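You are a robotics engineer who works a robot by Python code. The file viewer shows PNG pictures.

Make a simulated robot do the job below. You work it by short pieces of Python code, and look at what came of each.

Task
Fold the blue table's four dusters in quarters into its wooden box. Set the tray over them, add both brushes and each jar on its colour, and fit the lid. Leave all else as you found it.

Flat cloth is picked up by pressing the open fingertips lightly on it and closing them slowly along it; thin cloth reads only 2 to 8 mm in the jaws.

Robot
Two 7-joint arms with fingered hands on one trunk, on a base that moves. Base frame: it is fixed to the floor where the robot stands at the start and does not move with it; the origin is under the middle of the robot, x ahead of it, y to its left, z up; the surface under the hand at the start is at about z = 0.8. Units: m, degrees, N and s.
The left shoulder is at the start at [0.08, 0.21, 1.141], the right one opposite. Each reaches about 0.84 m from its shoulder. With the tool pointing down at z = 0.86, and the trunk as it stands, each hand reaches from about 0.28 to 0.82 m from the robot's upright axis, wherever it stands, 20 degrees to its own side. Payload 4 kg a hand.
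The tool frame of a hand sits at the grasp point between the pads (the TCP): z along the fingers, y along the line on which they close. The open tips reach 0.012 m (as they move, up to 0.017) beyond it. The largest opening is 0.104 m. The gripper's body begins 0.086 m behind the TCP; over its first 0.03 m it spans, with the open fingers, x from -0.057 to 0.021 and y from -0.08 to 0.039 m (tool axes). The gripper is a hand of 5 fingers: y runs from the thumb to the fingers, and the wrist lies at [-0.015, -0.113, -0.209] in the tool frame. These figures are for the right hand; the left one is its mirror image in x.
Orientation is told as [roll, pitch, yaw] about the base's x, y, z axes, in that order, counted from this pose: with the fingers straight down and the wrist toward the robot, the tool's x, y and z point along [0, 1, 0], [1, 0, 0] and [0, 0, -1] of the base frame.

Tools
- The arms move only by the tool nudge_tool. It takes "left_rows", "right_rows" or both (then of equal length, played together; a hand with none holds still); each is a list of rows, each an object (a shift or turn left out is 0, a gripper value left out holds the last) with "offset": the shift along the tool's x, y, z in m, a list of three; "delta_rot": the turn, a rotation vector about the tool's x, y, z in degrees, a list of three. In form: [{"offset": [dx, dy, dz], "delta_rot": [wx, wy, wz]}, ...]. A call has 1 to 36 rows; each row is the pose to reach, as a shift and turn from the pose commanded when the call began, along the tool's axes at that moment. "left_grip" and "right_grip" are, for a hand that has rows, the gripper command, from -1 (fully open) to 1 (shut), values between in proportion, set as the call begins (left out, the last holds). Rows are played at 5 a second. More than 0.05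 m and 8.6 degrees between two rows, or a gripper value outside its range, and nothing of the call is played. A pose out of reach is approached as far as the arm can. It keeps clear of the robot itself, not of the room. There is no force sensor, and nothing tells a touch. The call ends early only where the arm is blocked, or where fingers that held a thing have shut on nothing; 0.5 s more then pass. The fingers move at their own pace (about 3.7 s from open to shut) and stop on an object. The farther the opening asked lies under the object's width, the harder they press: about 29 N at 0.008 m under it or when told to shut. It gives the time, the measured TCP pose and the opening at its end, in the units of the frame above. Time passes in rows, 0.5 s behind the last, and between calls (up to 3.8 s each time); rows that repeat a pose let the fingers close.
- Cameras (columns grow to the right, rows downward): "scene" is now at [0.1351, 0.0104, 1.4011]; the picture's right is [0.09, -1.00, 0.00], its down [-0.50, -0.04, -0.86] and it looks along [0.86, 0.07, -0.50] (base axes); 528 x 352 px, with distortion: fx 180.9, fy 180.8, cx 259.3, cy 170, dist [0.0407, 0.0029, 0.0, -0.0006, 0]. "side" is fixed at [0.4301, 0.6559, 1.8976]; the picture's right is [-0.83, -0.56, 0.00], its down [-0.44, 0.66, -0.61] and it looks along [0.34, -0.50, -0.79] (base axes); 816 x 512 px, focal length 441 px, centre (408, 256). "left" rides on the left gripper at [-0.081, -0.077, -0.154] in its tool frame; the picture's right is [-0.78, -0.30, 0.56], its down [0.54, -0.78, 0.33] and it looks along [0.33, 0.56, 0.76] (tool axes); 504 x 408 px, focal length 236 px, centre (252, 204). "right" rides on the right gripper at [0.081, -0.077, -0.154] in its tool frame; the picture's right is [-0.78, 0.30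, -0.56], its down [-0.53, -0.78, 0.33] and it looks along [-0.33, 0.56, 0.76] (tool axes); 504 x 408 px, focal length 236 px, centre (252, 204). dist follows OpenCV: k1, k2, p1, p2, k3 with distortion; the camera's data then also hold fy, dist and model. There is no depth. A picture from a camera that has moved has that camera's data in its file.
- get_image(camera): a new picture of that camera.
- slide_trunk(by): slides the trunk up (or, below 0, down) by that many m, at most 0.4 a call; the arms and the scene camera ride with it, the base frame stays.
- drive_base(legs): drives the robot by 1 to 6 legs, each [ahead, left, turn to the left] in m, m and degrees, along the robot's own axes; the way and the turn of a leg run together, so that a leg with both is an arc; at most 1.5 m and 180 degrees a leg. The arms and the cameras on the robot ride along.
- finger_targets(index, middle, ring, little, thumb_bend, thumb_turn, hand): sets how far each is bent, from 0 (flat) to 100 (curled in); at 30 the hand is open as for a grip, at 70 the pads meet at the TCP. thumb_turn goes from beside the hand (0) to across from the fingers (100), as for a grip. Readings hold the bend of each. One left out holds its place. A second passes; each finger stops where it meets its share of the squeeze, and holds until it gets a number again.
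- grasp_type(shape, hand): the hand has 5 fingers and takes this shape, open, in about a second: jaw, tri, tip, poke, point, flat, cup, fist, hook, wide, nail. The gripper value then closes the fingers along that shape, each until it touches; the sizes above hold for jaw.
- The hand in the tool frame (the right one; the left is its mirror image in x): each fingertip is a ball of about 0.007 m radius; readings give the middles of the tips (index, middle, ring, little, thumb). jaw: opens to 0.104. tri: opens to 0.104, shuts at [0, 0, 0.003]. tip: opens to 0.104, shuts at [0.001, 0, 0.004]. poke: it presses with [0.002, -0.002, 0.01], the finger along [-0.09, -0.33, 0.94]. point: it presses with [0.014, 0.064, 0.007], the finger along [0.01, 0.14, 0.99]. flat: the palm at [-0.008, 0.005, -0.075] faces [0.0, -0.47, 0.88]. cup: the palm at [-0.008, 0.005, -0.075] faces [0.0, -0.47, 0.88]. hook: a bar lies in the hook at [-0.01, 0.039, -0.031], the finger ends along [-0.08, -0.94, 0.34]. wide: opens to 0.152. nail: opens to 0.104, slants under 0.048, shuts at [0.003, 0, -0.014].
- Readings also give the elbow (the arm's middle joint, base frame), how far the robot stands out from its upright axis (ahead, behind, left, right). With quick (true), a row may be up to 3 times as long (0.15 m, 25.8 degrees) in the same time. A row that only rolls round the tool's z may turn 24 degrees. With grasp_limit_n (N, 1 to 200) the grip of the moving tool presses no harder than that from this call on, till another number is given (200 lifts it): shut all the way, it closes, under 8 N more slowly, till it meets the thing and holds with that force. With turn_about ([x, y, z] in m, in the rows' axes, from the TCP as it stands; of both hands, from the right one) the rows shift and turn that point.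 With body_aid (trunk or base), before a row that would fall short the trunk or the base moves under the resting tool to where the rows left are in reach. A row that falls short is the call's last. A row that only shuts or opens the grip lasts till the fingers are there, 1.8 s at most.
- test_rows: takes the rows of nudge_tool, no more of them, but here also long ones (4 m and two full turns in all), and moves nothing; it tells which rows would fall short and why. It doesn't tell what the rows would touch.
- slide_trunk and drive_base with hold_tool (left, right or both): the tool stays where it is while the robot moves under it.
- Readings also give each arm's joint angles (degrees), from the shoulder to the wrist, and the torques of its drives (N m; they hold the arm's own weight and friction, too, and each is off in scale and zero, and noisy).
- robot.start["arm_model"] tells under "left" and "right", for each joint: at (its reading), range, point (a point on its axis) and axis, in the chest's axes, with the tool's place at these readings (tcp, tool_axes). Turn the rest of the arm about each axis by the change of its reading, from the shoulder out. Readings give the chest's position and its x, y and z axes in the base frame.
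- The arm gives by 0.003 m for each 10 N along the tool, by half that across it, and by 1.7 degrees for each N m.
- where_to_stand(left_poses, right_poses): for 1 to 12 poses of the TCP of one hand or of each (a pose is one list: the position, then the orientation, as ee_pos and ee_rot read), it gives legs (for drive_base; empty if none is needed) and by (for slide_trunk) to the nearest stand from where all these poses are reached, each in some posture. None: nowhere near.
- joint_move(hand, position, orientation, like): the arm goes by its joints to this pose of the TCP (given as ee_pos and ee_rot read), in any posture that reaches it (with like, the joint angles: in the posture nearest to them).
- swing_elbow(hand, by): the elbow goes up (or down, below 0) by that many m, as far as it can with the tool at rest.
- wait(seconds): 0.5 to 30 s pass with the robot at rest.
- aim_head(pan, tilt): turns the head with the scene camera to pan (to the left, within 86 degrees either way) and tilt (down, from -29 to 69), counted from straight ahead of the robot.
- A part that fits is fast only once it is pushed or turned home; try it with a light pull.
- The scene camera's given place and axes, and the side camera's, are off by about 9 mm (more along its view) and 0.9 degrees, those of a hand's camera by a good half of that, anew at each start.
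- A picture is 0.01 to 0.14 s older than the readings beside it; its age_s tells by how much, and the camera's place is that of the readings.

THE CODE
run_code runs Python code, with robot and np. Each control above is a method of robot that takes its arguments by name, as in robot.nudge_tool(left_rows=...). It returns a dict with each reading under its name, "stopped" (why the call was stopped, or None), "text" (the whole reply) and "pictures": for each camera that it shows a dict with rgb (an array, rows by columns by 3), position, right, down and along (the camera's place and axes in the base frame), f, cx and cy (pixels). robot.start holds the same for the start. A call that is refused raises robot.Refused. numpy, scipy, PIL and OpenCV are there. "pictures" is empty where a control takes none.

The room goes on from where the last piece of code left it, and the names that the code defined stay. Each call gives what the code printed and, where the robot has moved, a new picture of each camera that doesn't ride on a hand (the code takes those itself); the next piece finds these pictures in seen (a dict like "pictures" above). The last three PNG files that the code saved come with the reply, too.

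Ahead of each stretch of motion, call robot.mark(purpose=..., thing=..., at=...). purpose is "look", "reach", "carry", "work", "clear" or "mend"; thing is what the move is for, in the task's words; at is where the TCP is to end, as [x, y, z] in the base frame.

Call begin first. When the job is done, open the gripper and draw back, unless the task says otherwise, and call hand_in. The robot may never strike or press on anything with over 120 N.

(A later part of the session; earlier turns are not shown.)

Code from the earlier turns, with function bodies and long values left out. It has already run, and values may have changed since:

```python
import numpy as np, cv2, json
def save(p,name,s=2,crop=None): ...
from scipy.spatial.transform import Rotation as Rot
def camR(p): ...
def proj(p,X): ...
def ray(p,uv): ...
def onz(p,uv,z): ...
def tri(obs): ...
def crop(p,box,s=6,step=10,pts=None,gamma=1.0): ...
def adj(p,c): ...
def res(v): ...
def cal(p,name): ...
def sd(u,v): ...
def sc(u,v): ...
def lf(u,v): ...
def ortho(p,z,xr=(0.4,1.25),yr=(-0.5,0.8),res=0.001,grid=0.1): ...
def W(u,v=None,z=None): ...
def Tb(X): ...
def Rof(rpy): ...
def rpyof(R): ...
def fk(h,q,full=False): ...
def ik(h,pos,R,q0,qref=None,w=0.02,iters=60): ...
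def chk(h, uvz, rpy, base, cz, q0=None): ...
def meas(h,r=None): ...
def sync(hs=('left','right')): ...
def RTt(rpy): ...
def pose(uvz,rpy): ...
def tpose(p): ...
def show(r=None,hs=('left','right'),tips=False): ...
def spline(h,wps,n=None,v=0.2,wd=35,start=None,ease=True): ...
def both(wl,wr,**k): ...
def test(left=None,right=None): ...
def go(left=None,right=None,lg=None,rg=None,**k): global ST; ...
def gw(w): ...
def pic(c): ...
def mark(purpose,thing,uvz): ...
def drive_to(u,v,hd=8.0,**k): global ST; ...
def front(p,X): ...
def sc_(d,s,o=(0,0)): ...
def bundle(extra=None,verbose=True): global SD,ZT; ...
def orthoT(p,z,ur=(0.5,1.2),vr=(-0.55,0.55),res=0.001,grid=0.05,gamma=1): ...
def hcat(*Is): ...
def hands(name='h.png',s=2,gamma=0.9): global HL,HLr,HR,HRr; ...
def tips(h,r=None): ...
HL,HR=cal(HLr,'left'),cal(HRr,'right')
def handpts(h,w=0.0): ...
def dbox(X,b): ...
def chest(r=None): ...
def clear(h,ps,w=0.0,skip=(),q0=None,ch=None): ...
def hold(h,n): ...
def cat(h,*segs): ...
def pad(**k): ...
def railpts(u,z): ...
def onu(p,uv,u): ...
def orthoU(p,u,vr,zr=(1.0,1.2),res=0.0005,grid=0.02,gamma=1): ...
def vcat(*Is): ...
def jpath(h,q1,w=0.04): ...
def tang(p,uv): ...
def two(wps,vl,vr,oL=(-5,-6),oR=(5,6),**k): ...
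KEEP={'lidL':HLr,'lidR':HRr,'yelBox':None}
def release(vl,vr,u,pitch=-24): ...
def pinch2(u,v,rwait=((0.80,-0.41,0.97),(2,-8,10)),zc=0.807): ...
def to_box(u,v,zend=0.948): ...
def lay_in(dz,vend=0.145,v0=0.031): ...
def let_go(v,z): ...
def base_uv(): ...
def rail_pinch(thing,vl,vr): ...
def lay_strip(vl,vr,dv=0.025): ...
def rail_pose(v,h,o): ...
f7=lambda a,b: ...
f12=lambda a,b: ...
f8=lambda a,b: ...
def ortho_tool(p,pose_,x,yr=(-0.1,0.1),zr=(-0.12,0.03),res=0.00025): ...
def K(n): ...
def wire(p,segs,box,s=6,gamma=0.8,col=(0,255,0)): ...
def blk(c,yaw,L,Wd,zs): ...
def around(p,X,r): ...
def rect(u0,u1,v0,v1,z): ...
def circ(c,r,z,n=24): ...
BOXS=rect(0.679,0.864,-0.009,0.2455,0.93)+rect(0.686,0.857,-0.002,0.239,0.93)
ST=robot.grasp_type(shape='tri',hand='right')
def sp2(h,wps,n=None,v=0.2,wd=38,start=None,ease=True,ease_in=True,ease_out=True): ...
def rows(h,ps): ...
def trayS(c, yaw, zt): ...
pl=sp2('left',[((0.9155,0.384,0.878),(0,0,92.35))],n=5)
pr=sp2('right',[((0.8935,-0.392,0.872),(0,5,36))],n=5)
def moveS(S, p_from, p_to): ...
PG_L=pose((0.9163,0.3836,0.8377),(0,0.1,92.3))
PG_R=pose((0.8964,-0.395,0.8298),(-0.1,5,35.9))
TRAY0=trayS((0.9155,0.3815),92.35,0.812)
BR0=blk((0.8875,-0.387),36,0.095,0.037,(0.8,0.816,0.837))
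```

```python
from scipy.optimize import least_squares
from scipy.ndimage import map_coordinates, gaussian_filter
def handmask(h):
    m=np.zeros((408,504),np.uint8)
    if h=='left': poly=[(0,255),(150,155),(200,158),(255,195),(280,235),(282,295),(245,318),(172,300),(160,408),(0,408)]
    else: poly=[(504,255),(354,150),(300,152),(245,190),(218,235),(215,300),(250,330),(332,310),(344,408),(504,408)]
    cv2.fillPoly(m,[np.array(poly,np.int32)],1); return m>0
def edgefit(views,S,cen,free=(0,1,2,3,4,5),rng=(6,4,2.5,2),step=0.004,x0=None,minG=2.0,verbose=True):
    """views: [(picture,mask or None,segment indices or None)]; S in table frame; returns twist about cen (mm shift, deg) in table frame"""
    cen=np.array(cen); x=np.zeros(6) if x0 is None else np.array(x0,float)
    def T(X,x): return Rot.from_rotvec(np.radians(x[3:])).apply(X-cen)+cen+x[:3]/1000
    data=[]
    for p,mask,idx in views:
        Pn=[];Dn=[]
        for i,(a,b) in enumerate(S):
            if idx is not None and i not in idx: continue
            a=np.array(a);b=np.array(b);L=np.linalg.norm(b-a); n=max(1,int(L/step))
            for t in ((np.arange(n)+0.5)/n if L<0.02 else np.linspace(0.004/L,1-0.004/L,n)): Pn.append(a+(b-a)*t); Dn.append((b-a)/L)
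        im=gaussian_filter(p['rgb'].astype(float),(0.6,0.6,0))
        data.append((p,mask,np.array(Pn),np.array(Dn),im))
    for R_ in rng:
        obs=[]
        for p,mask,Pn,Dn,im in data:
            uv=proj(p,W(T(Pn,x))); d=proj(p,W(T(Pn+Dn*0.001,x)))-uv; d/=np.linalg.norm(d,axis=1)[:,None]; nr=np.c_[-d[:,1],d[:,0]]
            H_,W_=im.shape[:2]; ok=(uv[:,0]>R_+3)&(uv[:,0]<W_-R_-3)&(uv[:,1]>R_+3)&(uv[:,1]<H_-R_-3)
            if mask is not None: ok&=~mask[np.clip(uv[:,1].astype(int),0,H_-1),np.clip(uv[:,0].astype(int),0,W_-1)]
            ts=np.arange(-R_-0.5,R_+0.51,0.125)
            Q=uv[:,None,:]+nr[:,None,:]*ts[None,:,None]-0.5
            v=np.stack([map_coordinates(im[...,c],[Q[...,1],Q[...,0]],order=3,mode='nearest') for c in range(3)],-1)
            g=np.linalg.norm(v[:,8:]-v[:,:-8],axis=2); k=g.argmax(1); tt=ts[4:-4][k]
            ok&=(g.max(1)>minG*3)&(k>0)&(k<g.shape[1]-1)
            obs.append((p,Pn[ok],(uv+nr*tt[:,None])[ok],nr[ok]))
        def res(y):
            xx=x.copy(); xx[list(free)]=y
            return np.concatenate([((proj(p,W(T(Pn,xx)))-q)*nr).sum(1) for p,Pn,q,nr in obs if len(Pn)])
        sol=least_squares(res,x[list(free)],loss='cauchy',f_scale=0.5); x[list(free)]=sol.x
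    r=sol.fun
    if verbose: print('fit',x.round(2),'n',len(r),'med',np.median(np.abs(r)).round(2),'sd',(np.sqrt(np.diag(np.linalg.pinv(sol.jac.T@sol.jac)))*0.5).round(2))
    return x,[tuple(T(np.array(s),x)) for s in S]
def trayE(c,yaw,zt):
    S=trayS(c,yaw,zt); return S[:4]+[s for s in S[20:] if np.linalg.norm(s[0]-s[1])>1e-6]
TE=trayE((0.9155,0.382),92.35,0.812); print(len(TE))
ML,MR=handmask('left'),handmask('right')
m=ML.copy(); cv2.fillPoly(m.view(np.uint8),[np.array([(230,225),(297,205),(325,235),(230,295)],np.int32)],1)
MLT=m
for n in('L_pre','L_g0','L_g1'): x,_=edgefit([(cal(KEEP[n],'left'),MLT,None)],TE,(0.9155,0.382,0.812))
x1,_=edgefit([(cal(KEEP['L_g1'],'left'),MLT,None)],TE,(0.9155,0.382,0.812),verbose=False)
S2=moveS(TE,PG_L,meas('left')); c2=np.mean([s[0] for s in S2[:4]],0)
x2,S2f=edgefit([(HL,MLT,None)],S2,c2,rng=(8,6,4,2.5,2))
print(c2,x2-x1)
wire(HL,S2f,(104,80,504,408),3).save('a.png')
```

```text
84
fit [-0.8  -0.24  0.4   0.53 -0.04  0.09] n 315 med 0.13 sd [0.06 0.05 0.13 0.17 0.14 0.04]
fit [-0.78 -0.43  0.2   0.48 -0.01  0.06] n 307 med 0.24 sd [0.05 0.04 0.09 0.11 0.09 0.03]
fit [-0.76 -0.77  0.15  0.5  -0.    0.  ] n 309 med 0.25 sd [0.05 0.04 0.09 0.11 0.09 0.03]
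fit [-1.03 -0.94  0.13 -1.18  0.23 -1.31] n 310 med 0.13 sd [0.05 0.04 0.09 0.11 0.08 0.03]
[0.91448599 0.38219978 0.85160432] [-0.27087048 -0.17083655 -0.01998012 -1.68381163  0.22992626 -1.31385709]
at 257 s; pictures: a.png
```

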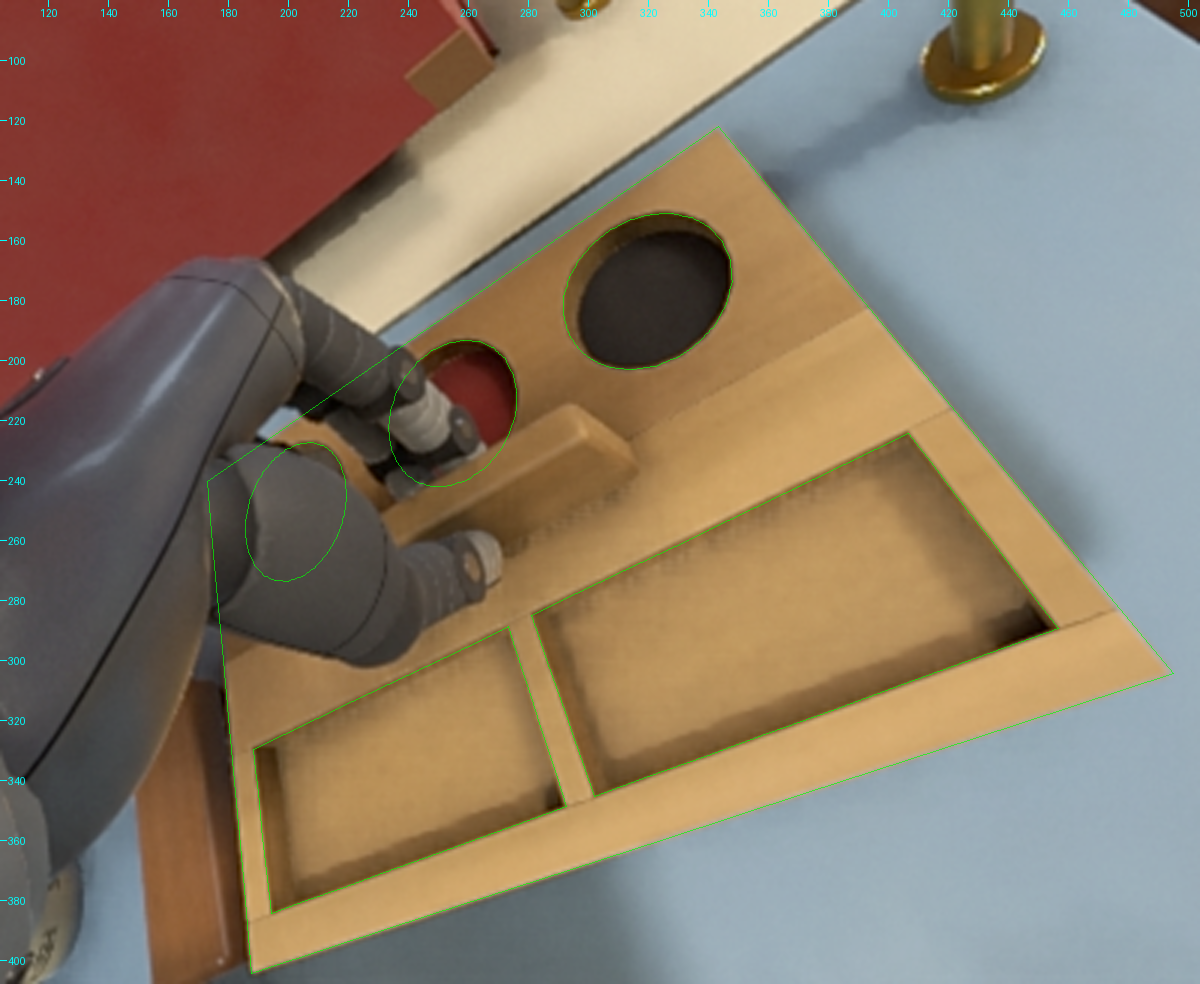

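```python
BC=np.array([0.7715,0.11825,0.93])
for n,c,mk in(('L_a','left',ML),('L_tri','left',ML),('L232','left',ML)):
    x,Sb=edgefit([(cal(KEEP[n],c),mk,None)],BOXS,BC,free=(0,1,2,5),rng=(3,2.5,2))
x,Sb=edgefit([(cal(KEEP[n],'left'),ML,None) for n in('L_a','L232')],BOXS,BC,free=(0,1,2,5),rng=(3,2.5,2))
hcat(wire(cal(KEEP['L_a'],'left'),Sb,(230,0,504,330),3),wire(cal(KEEP['L232'],'left'),Sb,(200,80,450,400),3)).save('a.png')
pl=sp2('left',[((0.905,0.375,0.955),(0,0,82)),((0.86,0.29,1.0),(0,0,50)),((0.79,0.15,1.0),(0,0,12)),((0.7715,0.118,0.987),(0,-1.7,1.3))],v=0.15,wd=28)
pr=sp2('right',[((0.86,-0.35,0.93),(0,5,35)),((0.745,-0.15,0.97),(0,8,28))],n=len(pl))
print(len(pl)); r=test(left=pl,right=pr); clear('left',pl,0.01); clear('right',pr,0.036)
TB=moveS([tuple(s) for s in S2f[:4]],meas('left'),meas('left'))
for p in pl[::2]+[pl[-1]]:
    C=np.array([s[0] for s in moveS(TB,meas('left'),p)]); print(tpose(p)[0].round(3),tpose(p)[1].round(0),'tray bottom',round(C[:,2].min()-0.012,3),'v',C[:,1].min().round(3),C[:,1].max().round(3),'u',C[:,0].min().round(3),C[:,0].max().round(3))
print(C.round(4))
```

```text
fit [-1.98  0.03 -1.91  0.    0.   -0.02] n 358 med 0.26 sd [0.06 0.08 0.11 0.05]
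fit [-1.98 -0.08 -1.97  0.    0.   -0.01] n 361 med 0.26 sd [0.06 0.08 0.11 0.05]
fit [-1.43  0.13 -1.81  0.    0.    0.08] n 298 med 0.25 sd [0.06 0.07 0.13 0.05]
fit [-1.77  0.09 -1.78  0.    0.    0.02] n 657 med 0.27 sd [0.05 0.05 0.08 0.04]
20
every row is in reach
left fingertips at the last pose, as now bent (base frame): [[0.756, 0.216, 0.983], [0.753, 0.234, 0.983], [0.738, 0.248, 1.052], [0.735, 0.26, 1.057], [0.734, 0.222, 0.983]]
right fingertips at the last pose, as now bent (base frame): [[0.772, -0.025, 0.962], [0.783, -0.039, 0.962], [0.778, -0.063, 1.035], [0.785, -0.073, 1.04], [0.736, -0.062, 0.97]]
left ikerr 0.000 q [60.0, 29.0, -65.0, 123.0, 18.0, -95.0, 21.0] {}
right ikerr 0.000 q [-55.0, 27.0, 41.0, 114.0, -10.0, -105.0, -20.0] {}
[0.914 0.384 0.894] [ 0.  0. 91.] tray bottom 0.854 v 0.298 0.465 u 0.793 1.031
[0.908 0.378 0.942] [ 0.  0. 85.] tray bottom 0.902 v 0.281 0.471 u 0.78 1.033
[0.898 0.365 0.97 ] [ 0.  0. 76.] tray bottom 0.931 v 0.252 0.474 u 0.759 1.031
[0.883 0.337 0.989] [ 0.  0. 65.] tray bottom 0.949 v 0.209 0.462 u 0.738 1.023
[0.866 0.303 0.999] [ 0.  0. 54.] tray bottom 0.959 v 0.164 0.439 u 0.719 1.008
[0.849 0.268 1.   ] [ 0.  0. 43.] tray bottom 0.96 v 0.124 0.411 u 0.705 0.986
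[0.829 0.228 1.   ] [ 0.  0. 33.] tray bottom 0.96 v 0.084 0.372 u 0.694 0.958
[0.809 0.186 1.   ] [ 0.  0. 22.] tray bottom 0.96 v 0.047 0.327 u 0.686 0.925
[0.789 0.148 1.   ] [ 0. -0. 12.] tray bottom 0.96 v 0.019 0.281 u 0.684 0.889
[0.775 0.124 0.99 ] [-0. -1.  3.] tray bottom 0.952 v 0.005 0.247 u 0.686 0.861
[0.771 0.118 0.987] [ 0. -2.  1.] tray bottom 0.948 v 0.002 0.238 u 0.687 0.853
[[0.8525 0.2382 0.9629]
 [0.687  0.2381 0.9611]
 [0.6871 0.0016 0.9598]
 [0.8526 0.0017 0.9616]]
at 257 s; pictures: scene, side, a.png
```

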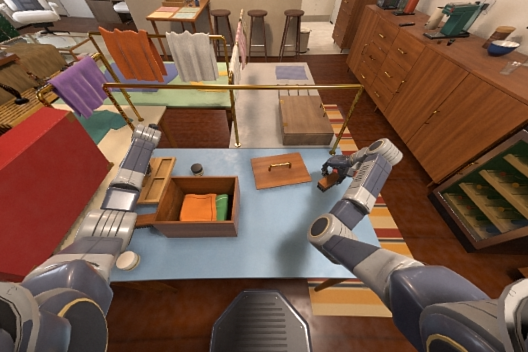

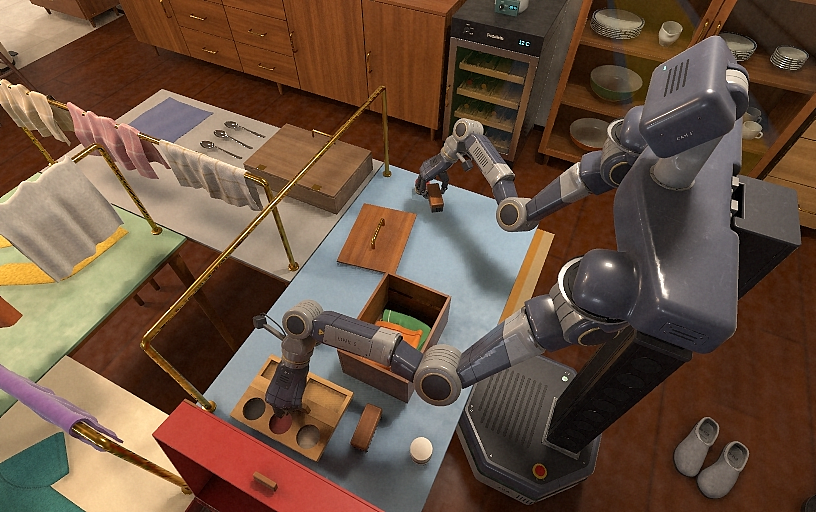

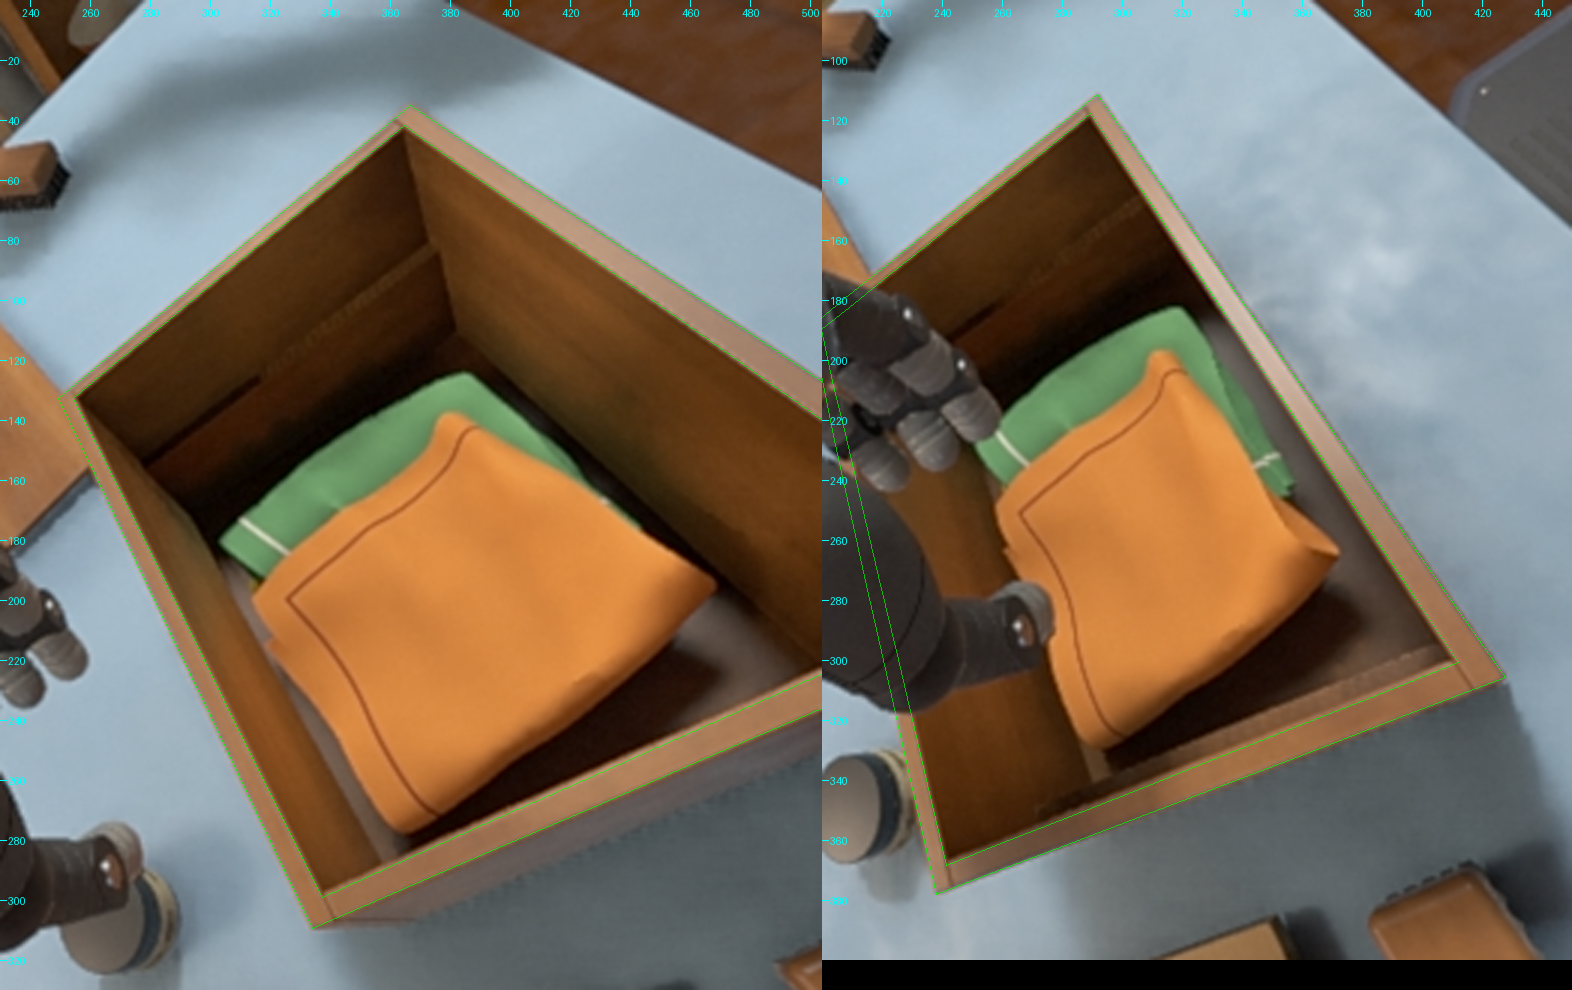

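```python
BOX=np.array([0.7697,0.1183,0.928]); BOXS=[(a+[-0.0018,0.0001,-0.002],b+[-0.0018,0.0001,-0.002]) for a,b in BOXS]
PG2=meas('left'); TRAY2=S2f
pl=sp2('left',[((0.908,0.378,0.965),(0,0,84)),((0.86,0.29,1.003),(0,0,50)),((0.79,0.15,1.0),(0,0,12)),((0.7714,0.1165,0.982),(0,-1.7,1.3))],v=0.14,wd=26)
pr=sp2('right',[((0.86,-0.35,0.93),(0,5,35)),((0.745,-0.15,0.97),(0,8,28))],n=len(pl))
mark('carry','tray',(0.7714,0.1165,0.982))
go(left=pl,right=pr)
show(tips=True)
hands(); KEEP['L_t1']=HLr; KEEP['R_t1']=HRr
S3=moveS(TRAY2,PG2,meas('left')); c3=np.mean([s[0] for s in S3[:4]],0)
x3,S3f=edgefit([(HL,MLT,None)],S3,c3,rng=(6,4,2.5,2))
print(np.array([s[0] for s in S3f[:4]]).round(4))
wire(HL,S3f+BOXS,(104,60,504,408),4).save('a.png')
wire(HR,S3f+BOXS,(0,0,300,300),4).save('b.png')
```

```text
t 261.5 stopped None base [ 0.329 -0.097] 8.2 chest z 1.2537
  left [0.7721 0.1167 0.9821] [-0.2 -1.7  1.1] dev mm [0.7 0.2 0.1] w 0.0035 q [58.3, 25.2, -63.0, 123.2, 15.4, -94.6, 18.2] elb [0.46 0.22 0.98]
    bend [69.0, 70.0, 100.0, 100.0, 65.0, 100.0] tips [[-0.0091, 0.007, 0.0049], [0.0101, 0.0067, 0.0037], [0.0251, -0.0043, -0.066], [0.0371, -0.0056, -0.0714], [0.0013, -0.0134, 0.0034]] tq [1.82, 7.78, 2.3, 5.58, -0.26, 1.16, 0.12]
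  right [ 0.7452 -0.1501  0.9694] [ 0.2  8.  27.9] dev mm [ 0.2 -0.1 -0.6] w 0.0343 q [-56.1, 26.6, 41.8, 114.0, -10.5, -105.2, -20.1] elb [ 0.47 -0.2   0.98]
    bend [57.0, 58.0, 100.0, 100.0, 55.0, 100.0] tips [[0.0101, 0.0244, 0.0043], [-0.0087, 0.0236, 0.0041], [-0.0252, -0.0037, -0.0664], [-0.0377, -0.0049, -0.0711], [0.002, -0.0277, 0.0034]] tq [0.58, 8.58, -1.97, 3.65, 0.23, 0.63, -0.11]
fit [-1.9   1.34  0.    1.07  0.47  0.22] n 307 med 0.25 sd [0.04 0.06 0.09 0.1  0.13 0.03]
[[0.8511 0.2381 0.9591]
 [0.6856 0.238  0.9586]
 [0.6858 0.0015 0.9538]
 [0.8513 0.0017 0.9543]]
at 262 s; pictures: scene, side, a.png, b.png
```

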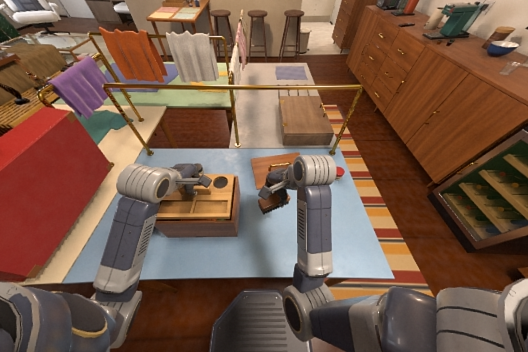

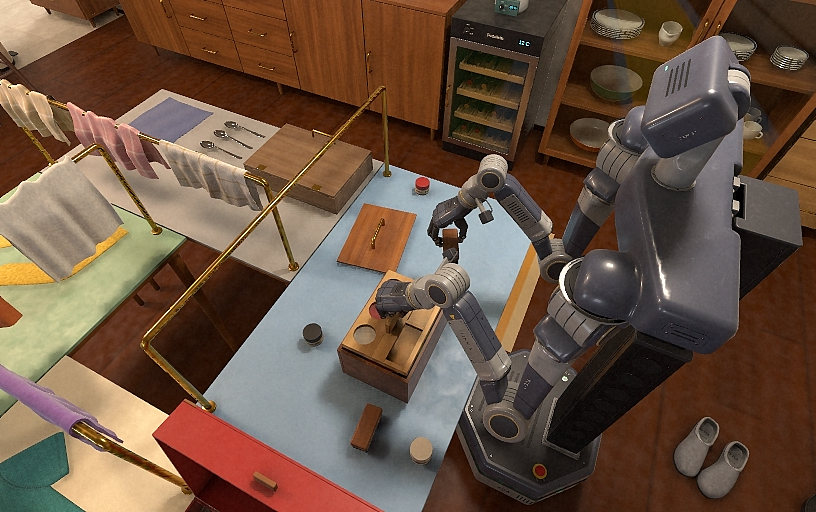

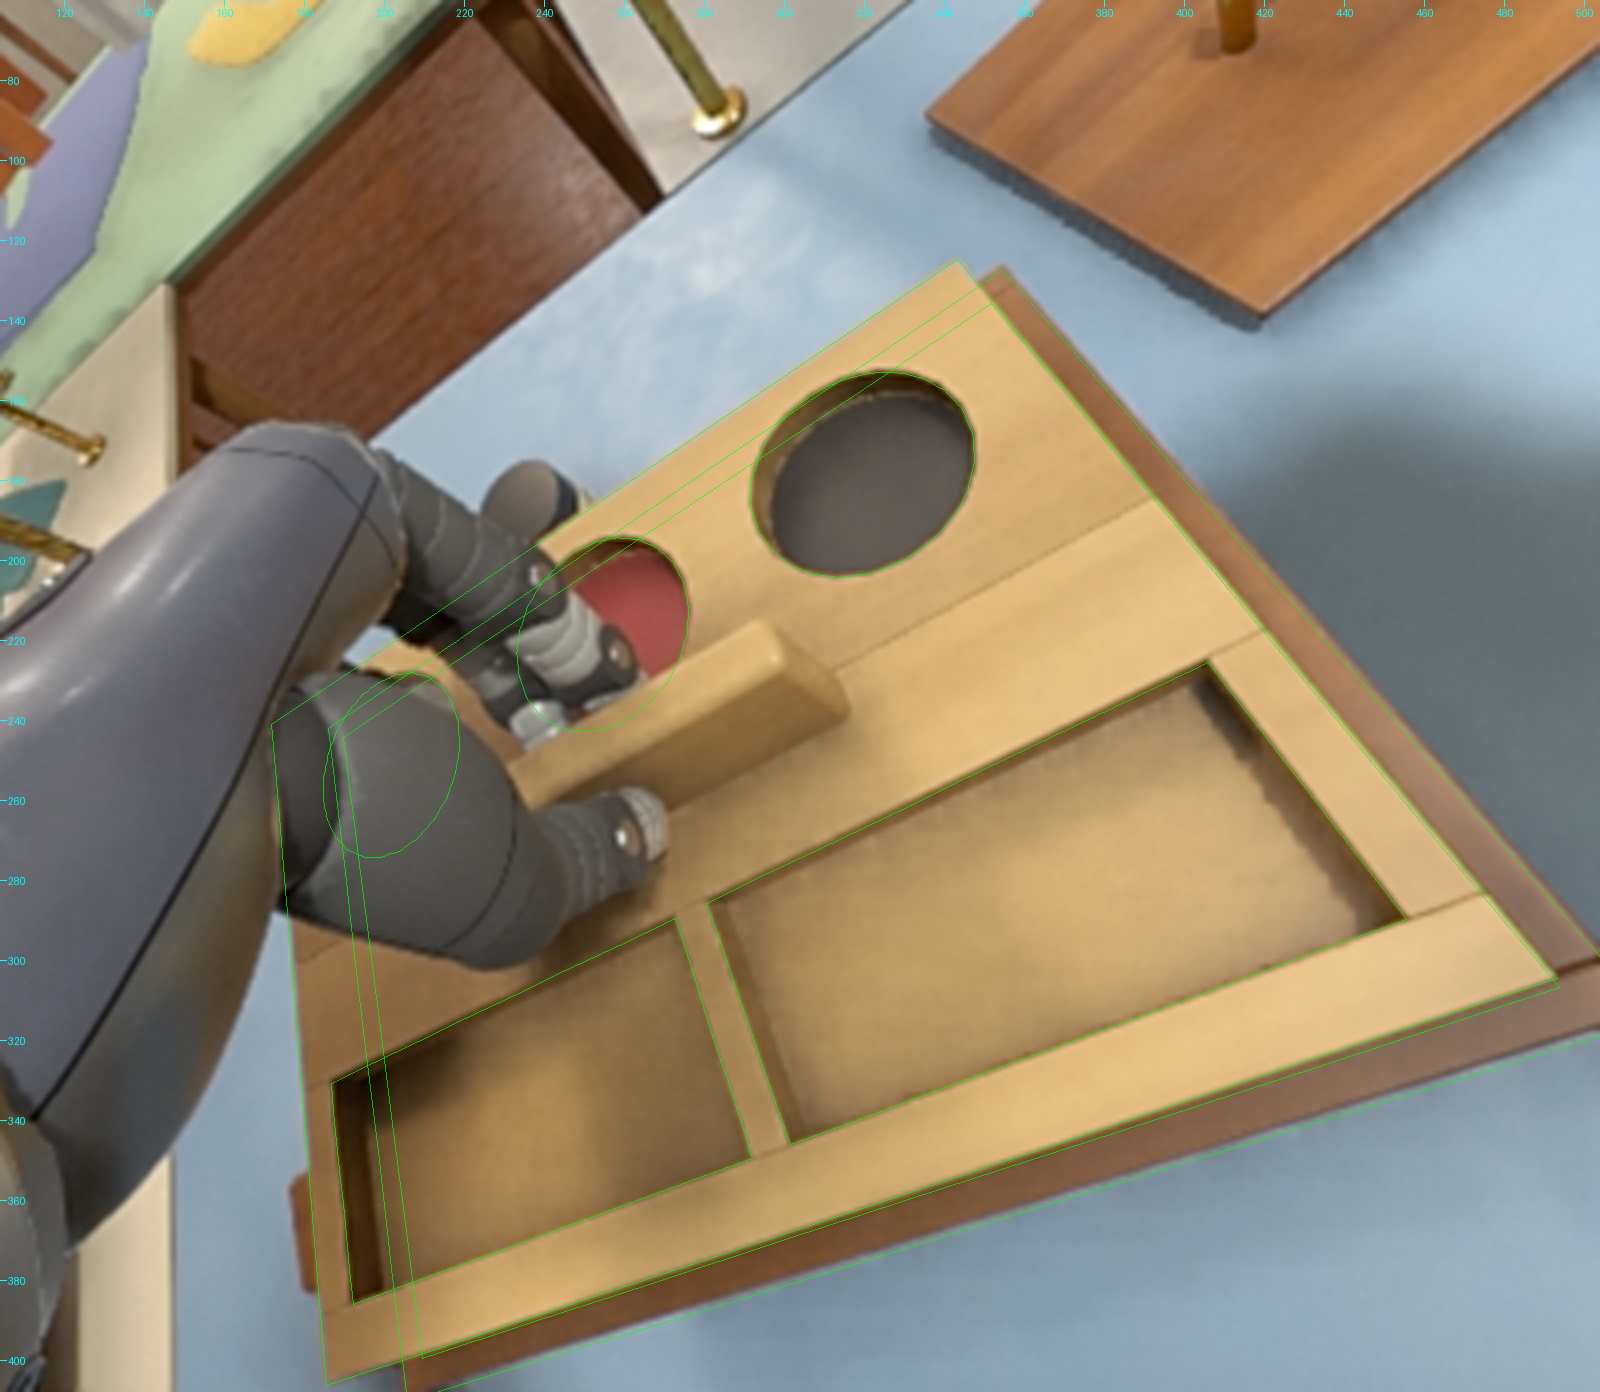

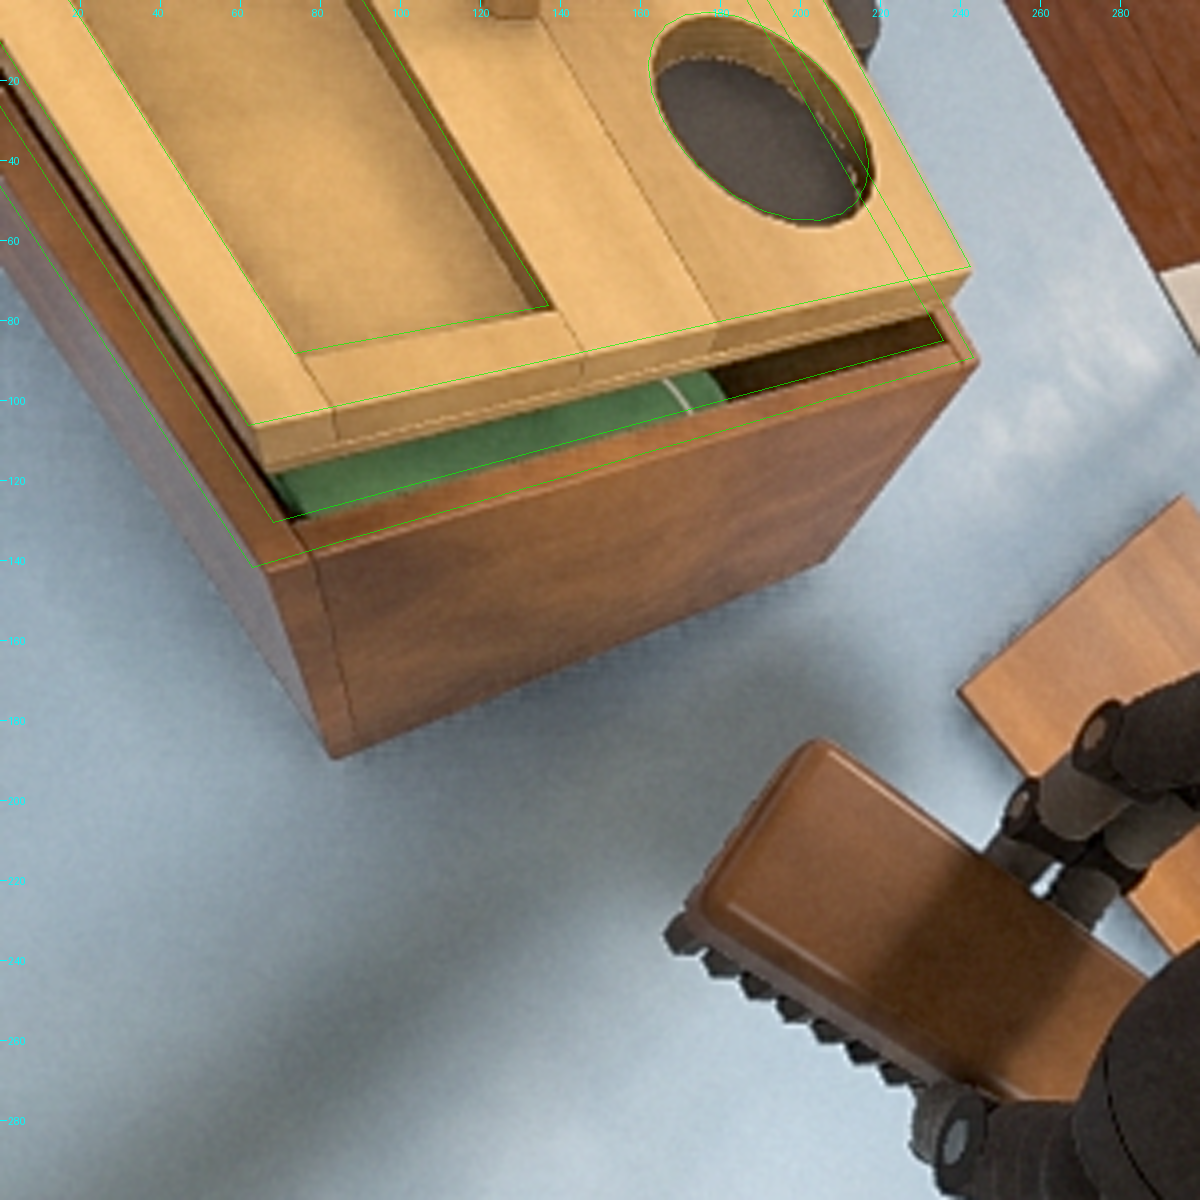

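```python
def cen4(S): return np.mean([s[0] for s in S[:4]],0)
def ang4(S):
    d=(S[0][1]-S[0][0])+(S[2][0]-S[2][1]); e=(S[1][1]-S[1][0])+(S[3][0]-S[3][1]); return d.round(4),e.round(4)
xb,SbL=edgefit([(HL,ML,[0,3])],BOXS,BOX,free=(0,1,5),rng=(3,2.5,2))
print('left cam: box',cen4(SbL).round(4),'tray',cen4(S3f).round(4))
mr=MR.copy(); mr[170:,150:]=True
mb=mr.copy(); cv2.fillPoly(mb.view(np.uint8),[np.array([(10,0),(66,119),(243,76),(210,0)],np.int32)],1)
xb,SbR=edgefit([(HR,mb,[0,3,4,7,2,6])],BOXS,BOX,free=(0,1,2,5),rng=(4,2.5,2),x0=[2,0,0,0,0,0])
xt,StR=edgefit([(HR,mr,None)],S3f,cen4(S3f),free=(0,1,2,5),rng=(3,2.5,2))
print('right cam: box',cen4(SbR).round(4),'tray',cen4(StR).round(4))
xt,StB=edgefit([(HR,mr,None),(HL,MLT,None)],S3f,cen4(S3f),rng=(3,2.5,2)); print(np.array([s[0] for s in StB[:4]]).round(4))
low=[(a-[0,0,0.012],b-[0,0,0.012]) for a,b in StR[:4]]
wire(HR,StR+SbR+low,(0,0,270,200),6).save('a.png')
```

```text
fit [ 0.92 -0.9   0.    0.    0.   -0.09] n 99 med 0.12 sd [0.04 0.07 0.03]
left cam: box [0.7706 0.1175 0.928 ] tray [0.7685 0.1198 0.9565]
fit [ -1.44 -13.26  24.54   0.     0.     0.03] n 105 med 0.14 sd [0.14 0.15 0.3  0.07]
fit [ 0.7  -1.09  0.02  0.    0.   -0.15] n 137 med 0.24 sd [0.16 0.14 0.21 0.09]
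right cam: box [0.7683 0.1051 0.9525] tray [0.7692 0.1187 0.9565]
fit [ 0.07 -0.24 -0.05  0.37 -0.23  0.05] n 440 med 0.37 sd [0.04 0.06 0.1  0.06 0.09 0.03]
[[0.851  0.2379 0.9602]
 [0.6855 0.2376 0.959 ]
 [0.686  0.0012 0.9527]
 [0.8515 0.0015 0.9538]]
at 262 s; pictures: a.png
```

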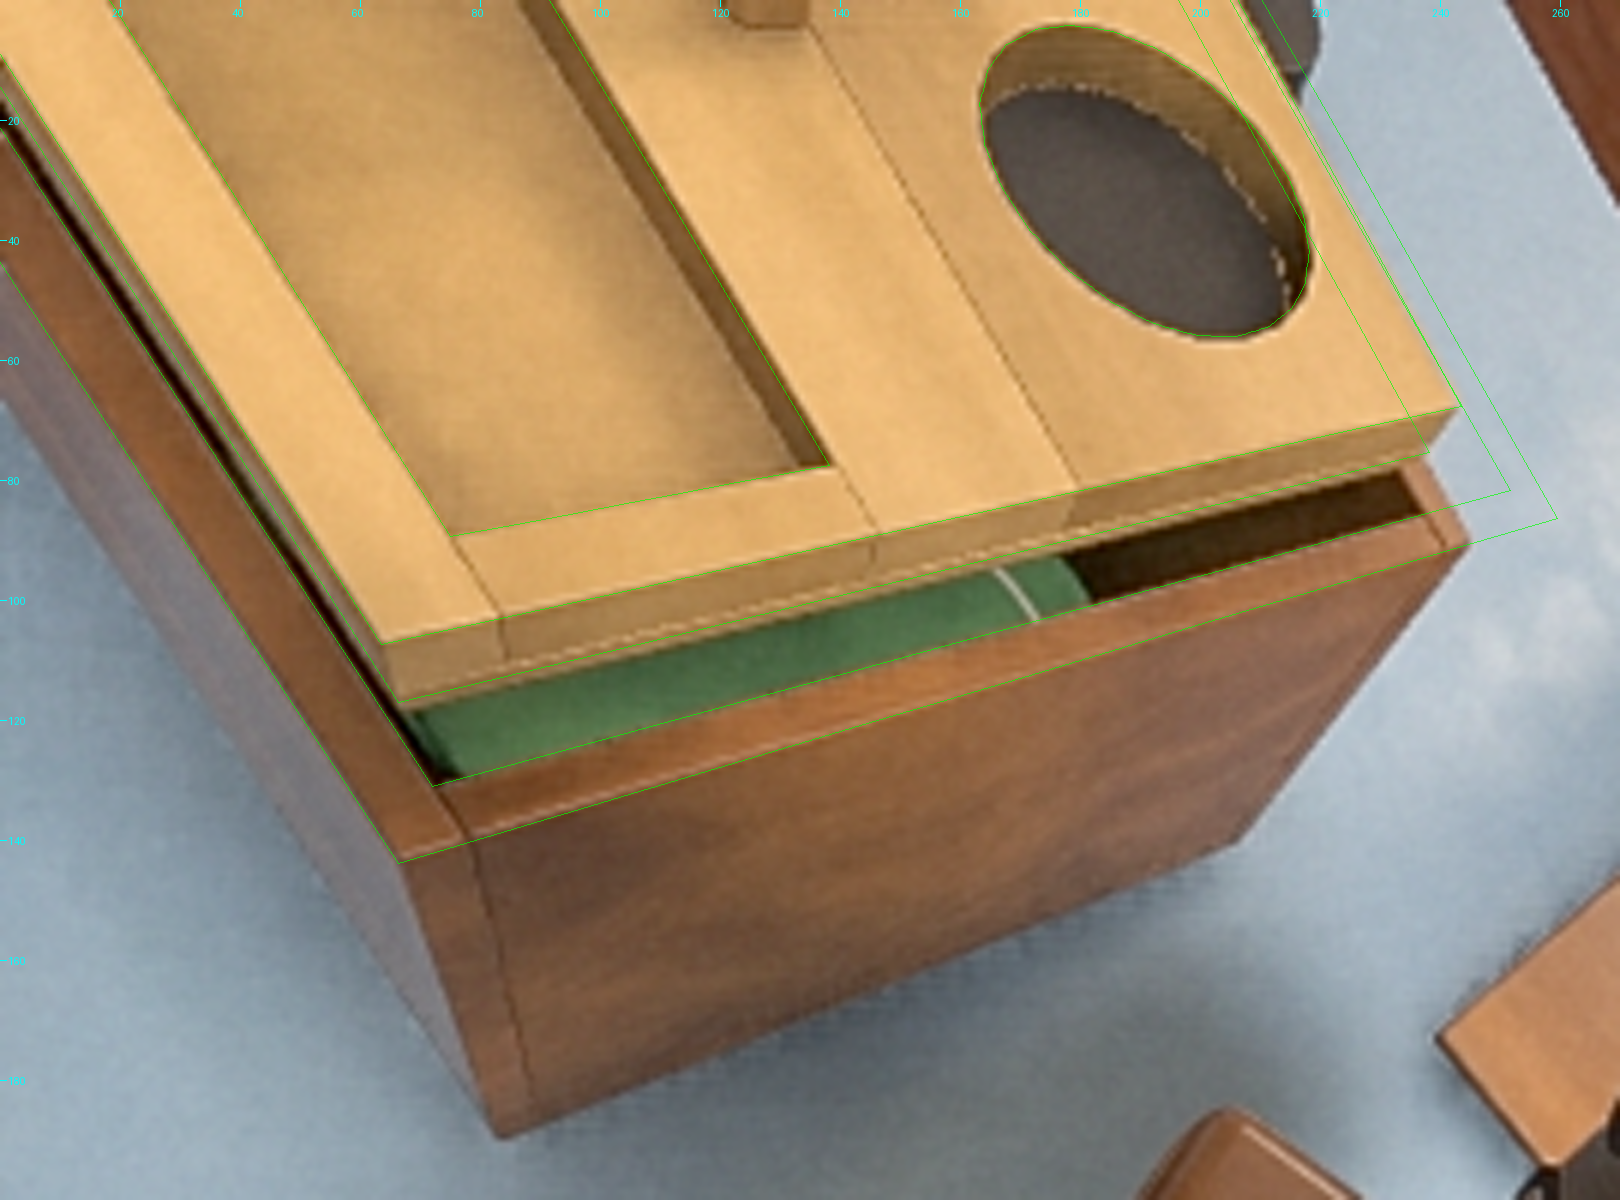

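```python
xb,SbR=edgefit([(HR,mb,[0,3,4,7,2,6])],BOXS,BOX,free=(0,1,5),rng=(3,2.5,2),x0=[2,0,0,0,0,0])
print('right cam: box',cen4(SbR).round(4),'tray',cen4(StR).round(4))
for nm,uv in (('NRout',(66.5,143.3)),('FRout',(245,90.5)),('FRin',(236.5,85.5)),('NRin',(73,130.5)),('NRbot',(84,189.5)),('FRbot',(206.5,140))):
    print(nm,Tb(onz(HR,uv,0.928 if 'bot' not in nm else 0.80)).round(4))
```

```text
fit [ 1.21 -1.71  0.    0.    0.   -0.01] n 131 med 0.52 sd [0.23 0.12 0.11]
right cam: box [0.7709 0.1166 0.928 ] tray [0.7692 0.1187 0.9565]
NRout [ 0.6785 -0.0106  0.928 ]
FRout [ 0.8636 -0.0107  0.928 ]
FRin [ 0.8558 -0.0025  0.928 ]
NRin [ 0.6869 -0.0028  0.928 ]
NRbot [ 0.6795 -0.0106  0.8   ]
FRbot [ 0.8622 -0.0108  0.8   ]
at 262 s; pictures: none, as the robot has not moved
```

```python
BOX=np.array([0.7707,0.1172,0.928]); BOXS=rect(0.6785,0.863,-0.0105,0.245,0.928)+rect(0.6865,0.855,-0.0025,0.237,0.928)
PG3=meas('left'); TRAY3=S3f
pl=sp2('left',[((0.7734,0.115,0.974),(-1.3,-1.6,1.3)),((0.7734,0.115,0.955),(-1.3,-1.6,1.3))],n=7)
mark('carry','tray',(0.7734,0.115,0.902))
go(left=pl)
show(hs=('left',),tips=True)
hands(); KEEP['L_t2']=HLr; KEEP['R_t2']=HRr
S4=moveS(TRAY3,PG3,meas('left'))
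x4,S4f=edgefit([(HL,MLT,list(range(4,len(S4))))],S4,cen4(S4),rng=(4,2.5,2))
print(np.array([s[0] for s in S4f[:4]]).round(4))
crop(HL,(104,60,504,408),3,20).save('a.png')
crop(HR,(0,0,270,200),4,20).save('b.png')
```

```text
t 263.2 stopped None base [ 0.329 -0.097] 8.2 chest z 1.2537
  left [0.774  0.1151 0.955 ] [-1.3 -1.6  1.1] dev mm [0.6 0.1 0. ] w 0.0035 q [62.5, 18.6, -65.7, 120.9, 12.2, -89.0, 13.6] elb [0.43 0.2  0.97]
    bend [69.0, 70.0, 100.0, 100.0, 65.0, 100.0] tips [[-0.0091, 0.007, 0.0049], [0.0101, 0.0067, 0.0037], [0.0251, -0.0043, -0.066], [0.0371, -0.0056, -0.0714], [0.0013, -0.0134, 0.0034]] tq [2.05, 6.03, 1.49, 6.66, -0.2, 1.27, 0.07]
fit [-0.41 -0.33  0.76  0.11 -0.14  0.01] n 161 med 0.13 sd [0.05 0.08 0.16 0.14 0.2  0.04]
[[ 8.526e-01  2.357e-01  9.308e-01]
 [ 6.871e-01  2.356e-01  9.301e-01]
 [ 6.872e-01 -9.000e-04  9.294e-01]
 [ 8.527e-01 -8.000e-04  9.300e-01]]
at 263 s; pictures: scene, side, a.png, b.png
```

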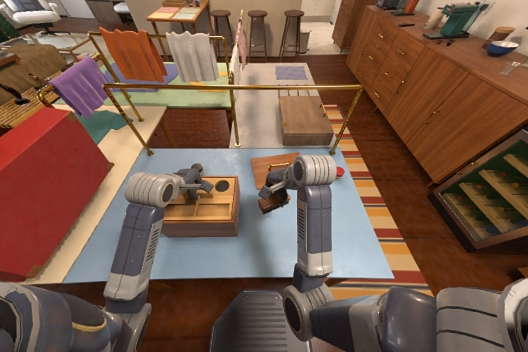

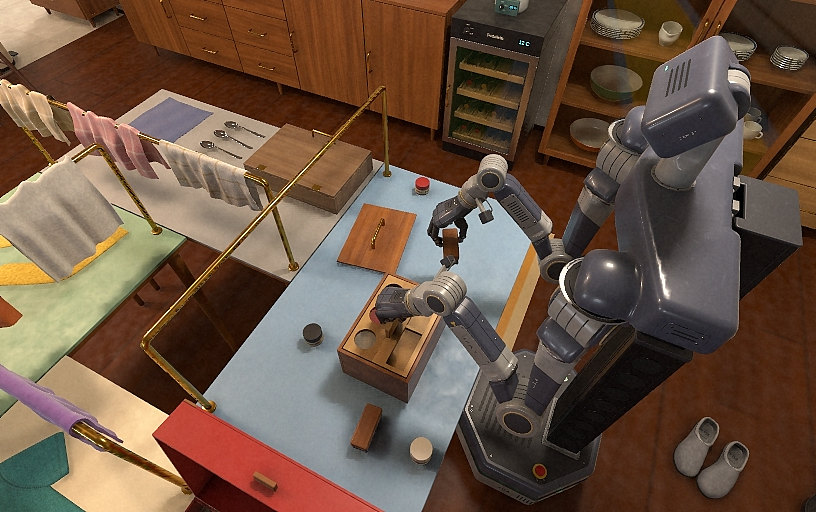

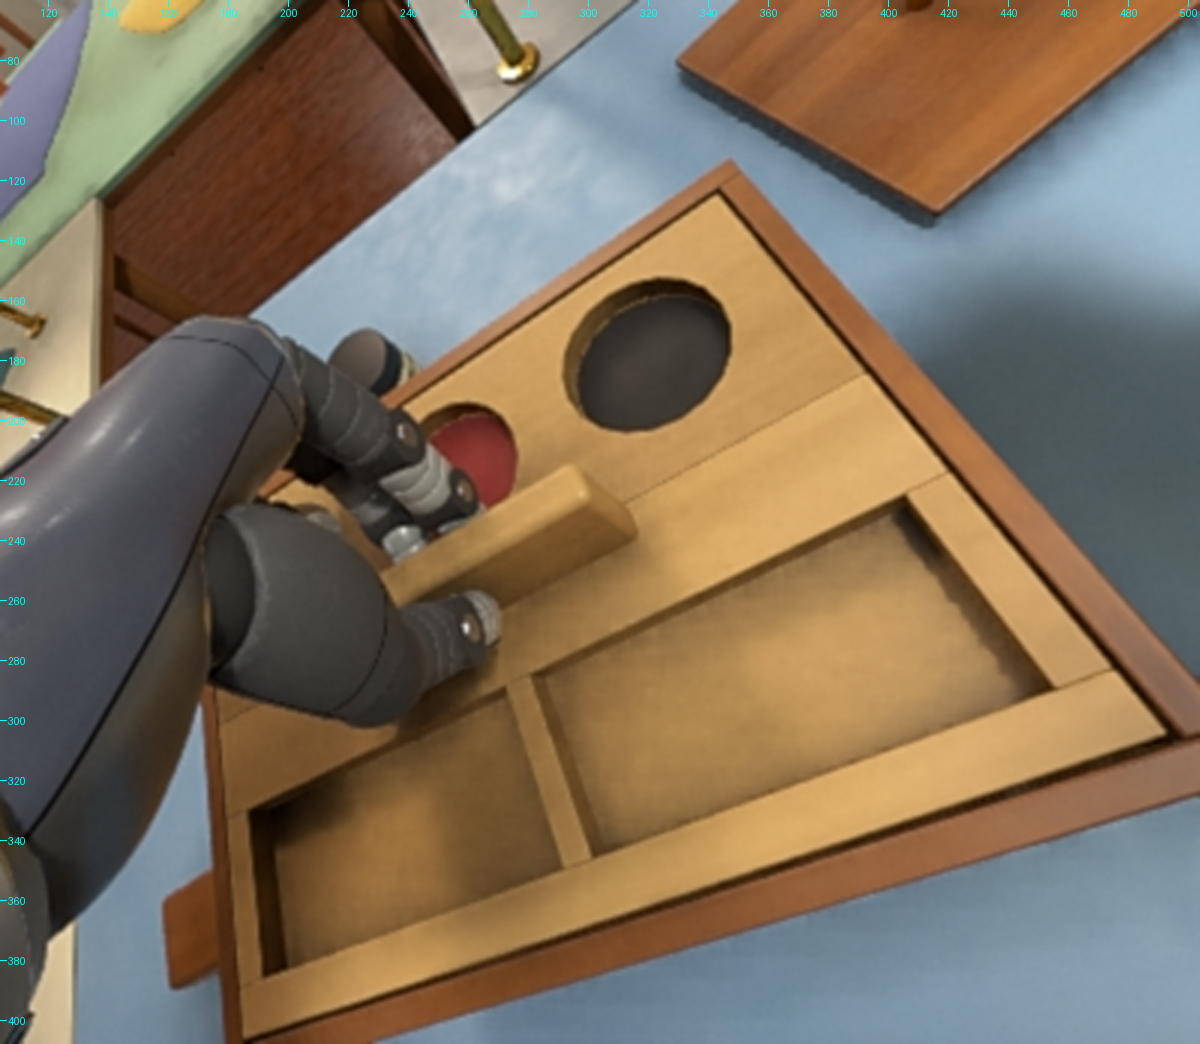

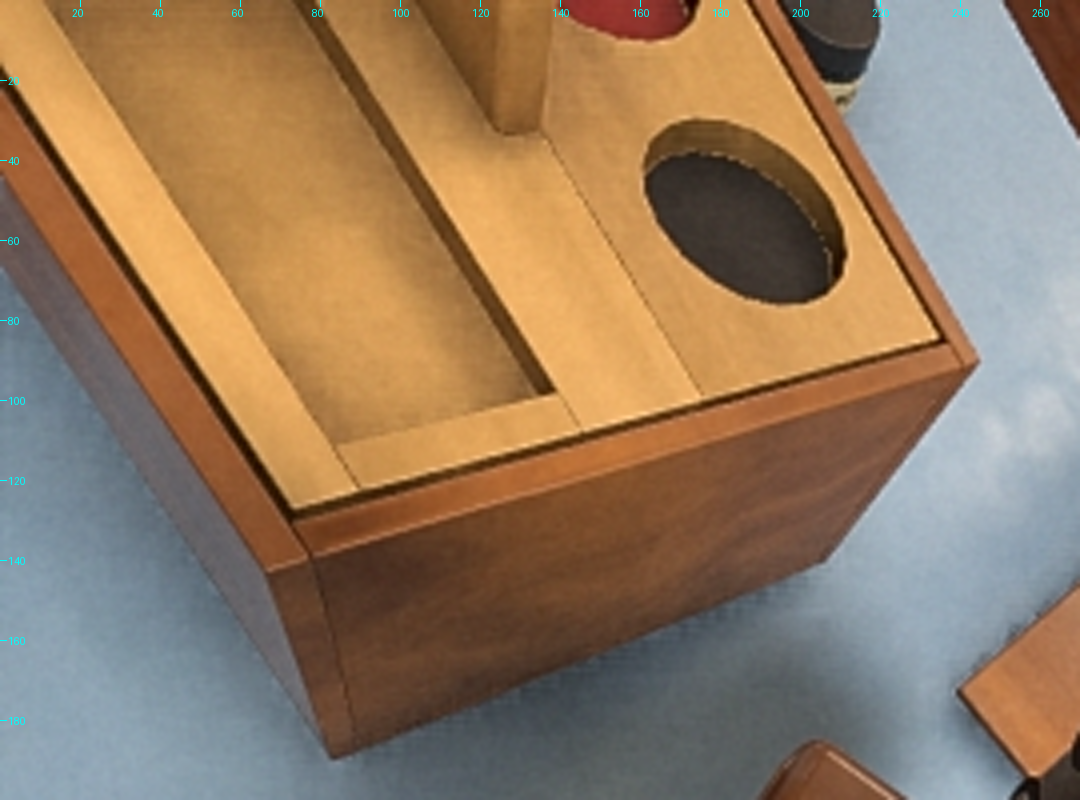

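```python
PG4=meas('left'); TRAY4=S4f
pl=sp2('left',[((0.7737,0.115,0.910),(-1.3,-1.6,1.3))],n=6,ease_out=False)
pl+=sp2('left',[((0.7737,0.115,0.900),(-1.3,-1.6,1.3))],n=3,start=pl[-1],ease_in=False)
mark('carry','tray',(0.7737,0.115,0.900))
go(left=pl)
show(hs=('left',),tips=True)
hands(); KEEP['L_t3']=HLr; KEEP['R_t3']=HRr
S5=moveS(TRAY4,PG4,meas('left'))
x5,S5f=edgefit([(HL,MLT,list(range(4,len(S5))))],S5,cen4(S5),rng=(5,4,2.5,2))
np.set_printoptions(suppress=True)
print(np.array([s[0] for s in S5f[:4]]).round(4))
wire(HL,S5f[4:]+BOXS,(104,60,504,408),3).save('a.png')
crop(HR,(0,0,270,200),4,20).save('b.png')
```

```text
t 265.2 stopped None base [ 0.329 -0.097] 8.2 chest z 1.2542
  left [0.7744 0.1152 0.9053] [-1.2 -2.1  1.2] dev mm [0.7 0.2 5.3] w 0.0038 q [73.2, 4.2, -70.9, 116.1, 4.9, -78.3, 1.3] elb [0.4  0.13 0.95]
    bend [69.0, 70.0, 100.0, 100.0, 65.0, 100.0] tips [[-0.0103, 0.0055, 0.0041], [0.0097, 0.0072, 0.003], [0.0251, -0.0043, -0.066], [0.0371, -0.0056, -0.0714], [0.0015, -0.0158, 0.0032]] tq [1.46, 1.51, -0.08, 2.6, 0.24, -0.01, -0.08]
fit [-0.31 -0.17  1.21 -0.38  0.4  -0.17] n 159 med 0.25 sd [0.06 0.09 0.17 0.14 0.22 0.04]
[[ 0.8531  0.2356  0.8818]
 [ 0.6876  0.2357  0.8809]
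 [ 0.6874 -0.0008  0.8813]
 [ 0.8529 -0.0009  0.8822]]
at 265 s; pictures: scene, side, a.png, b.png
```

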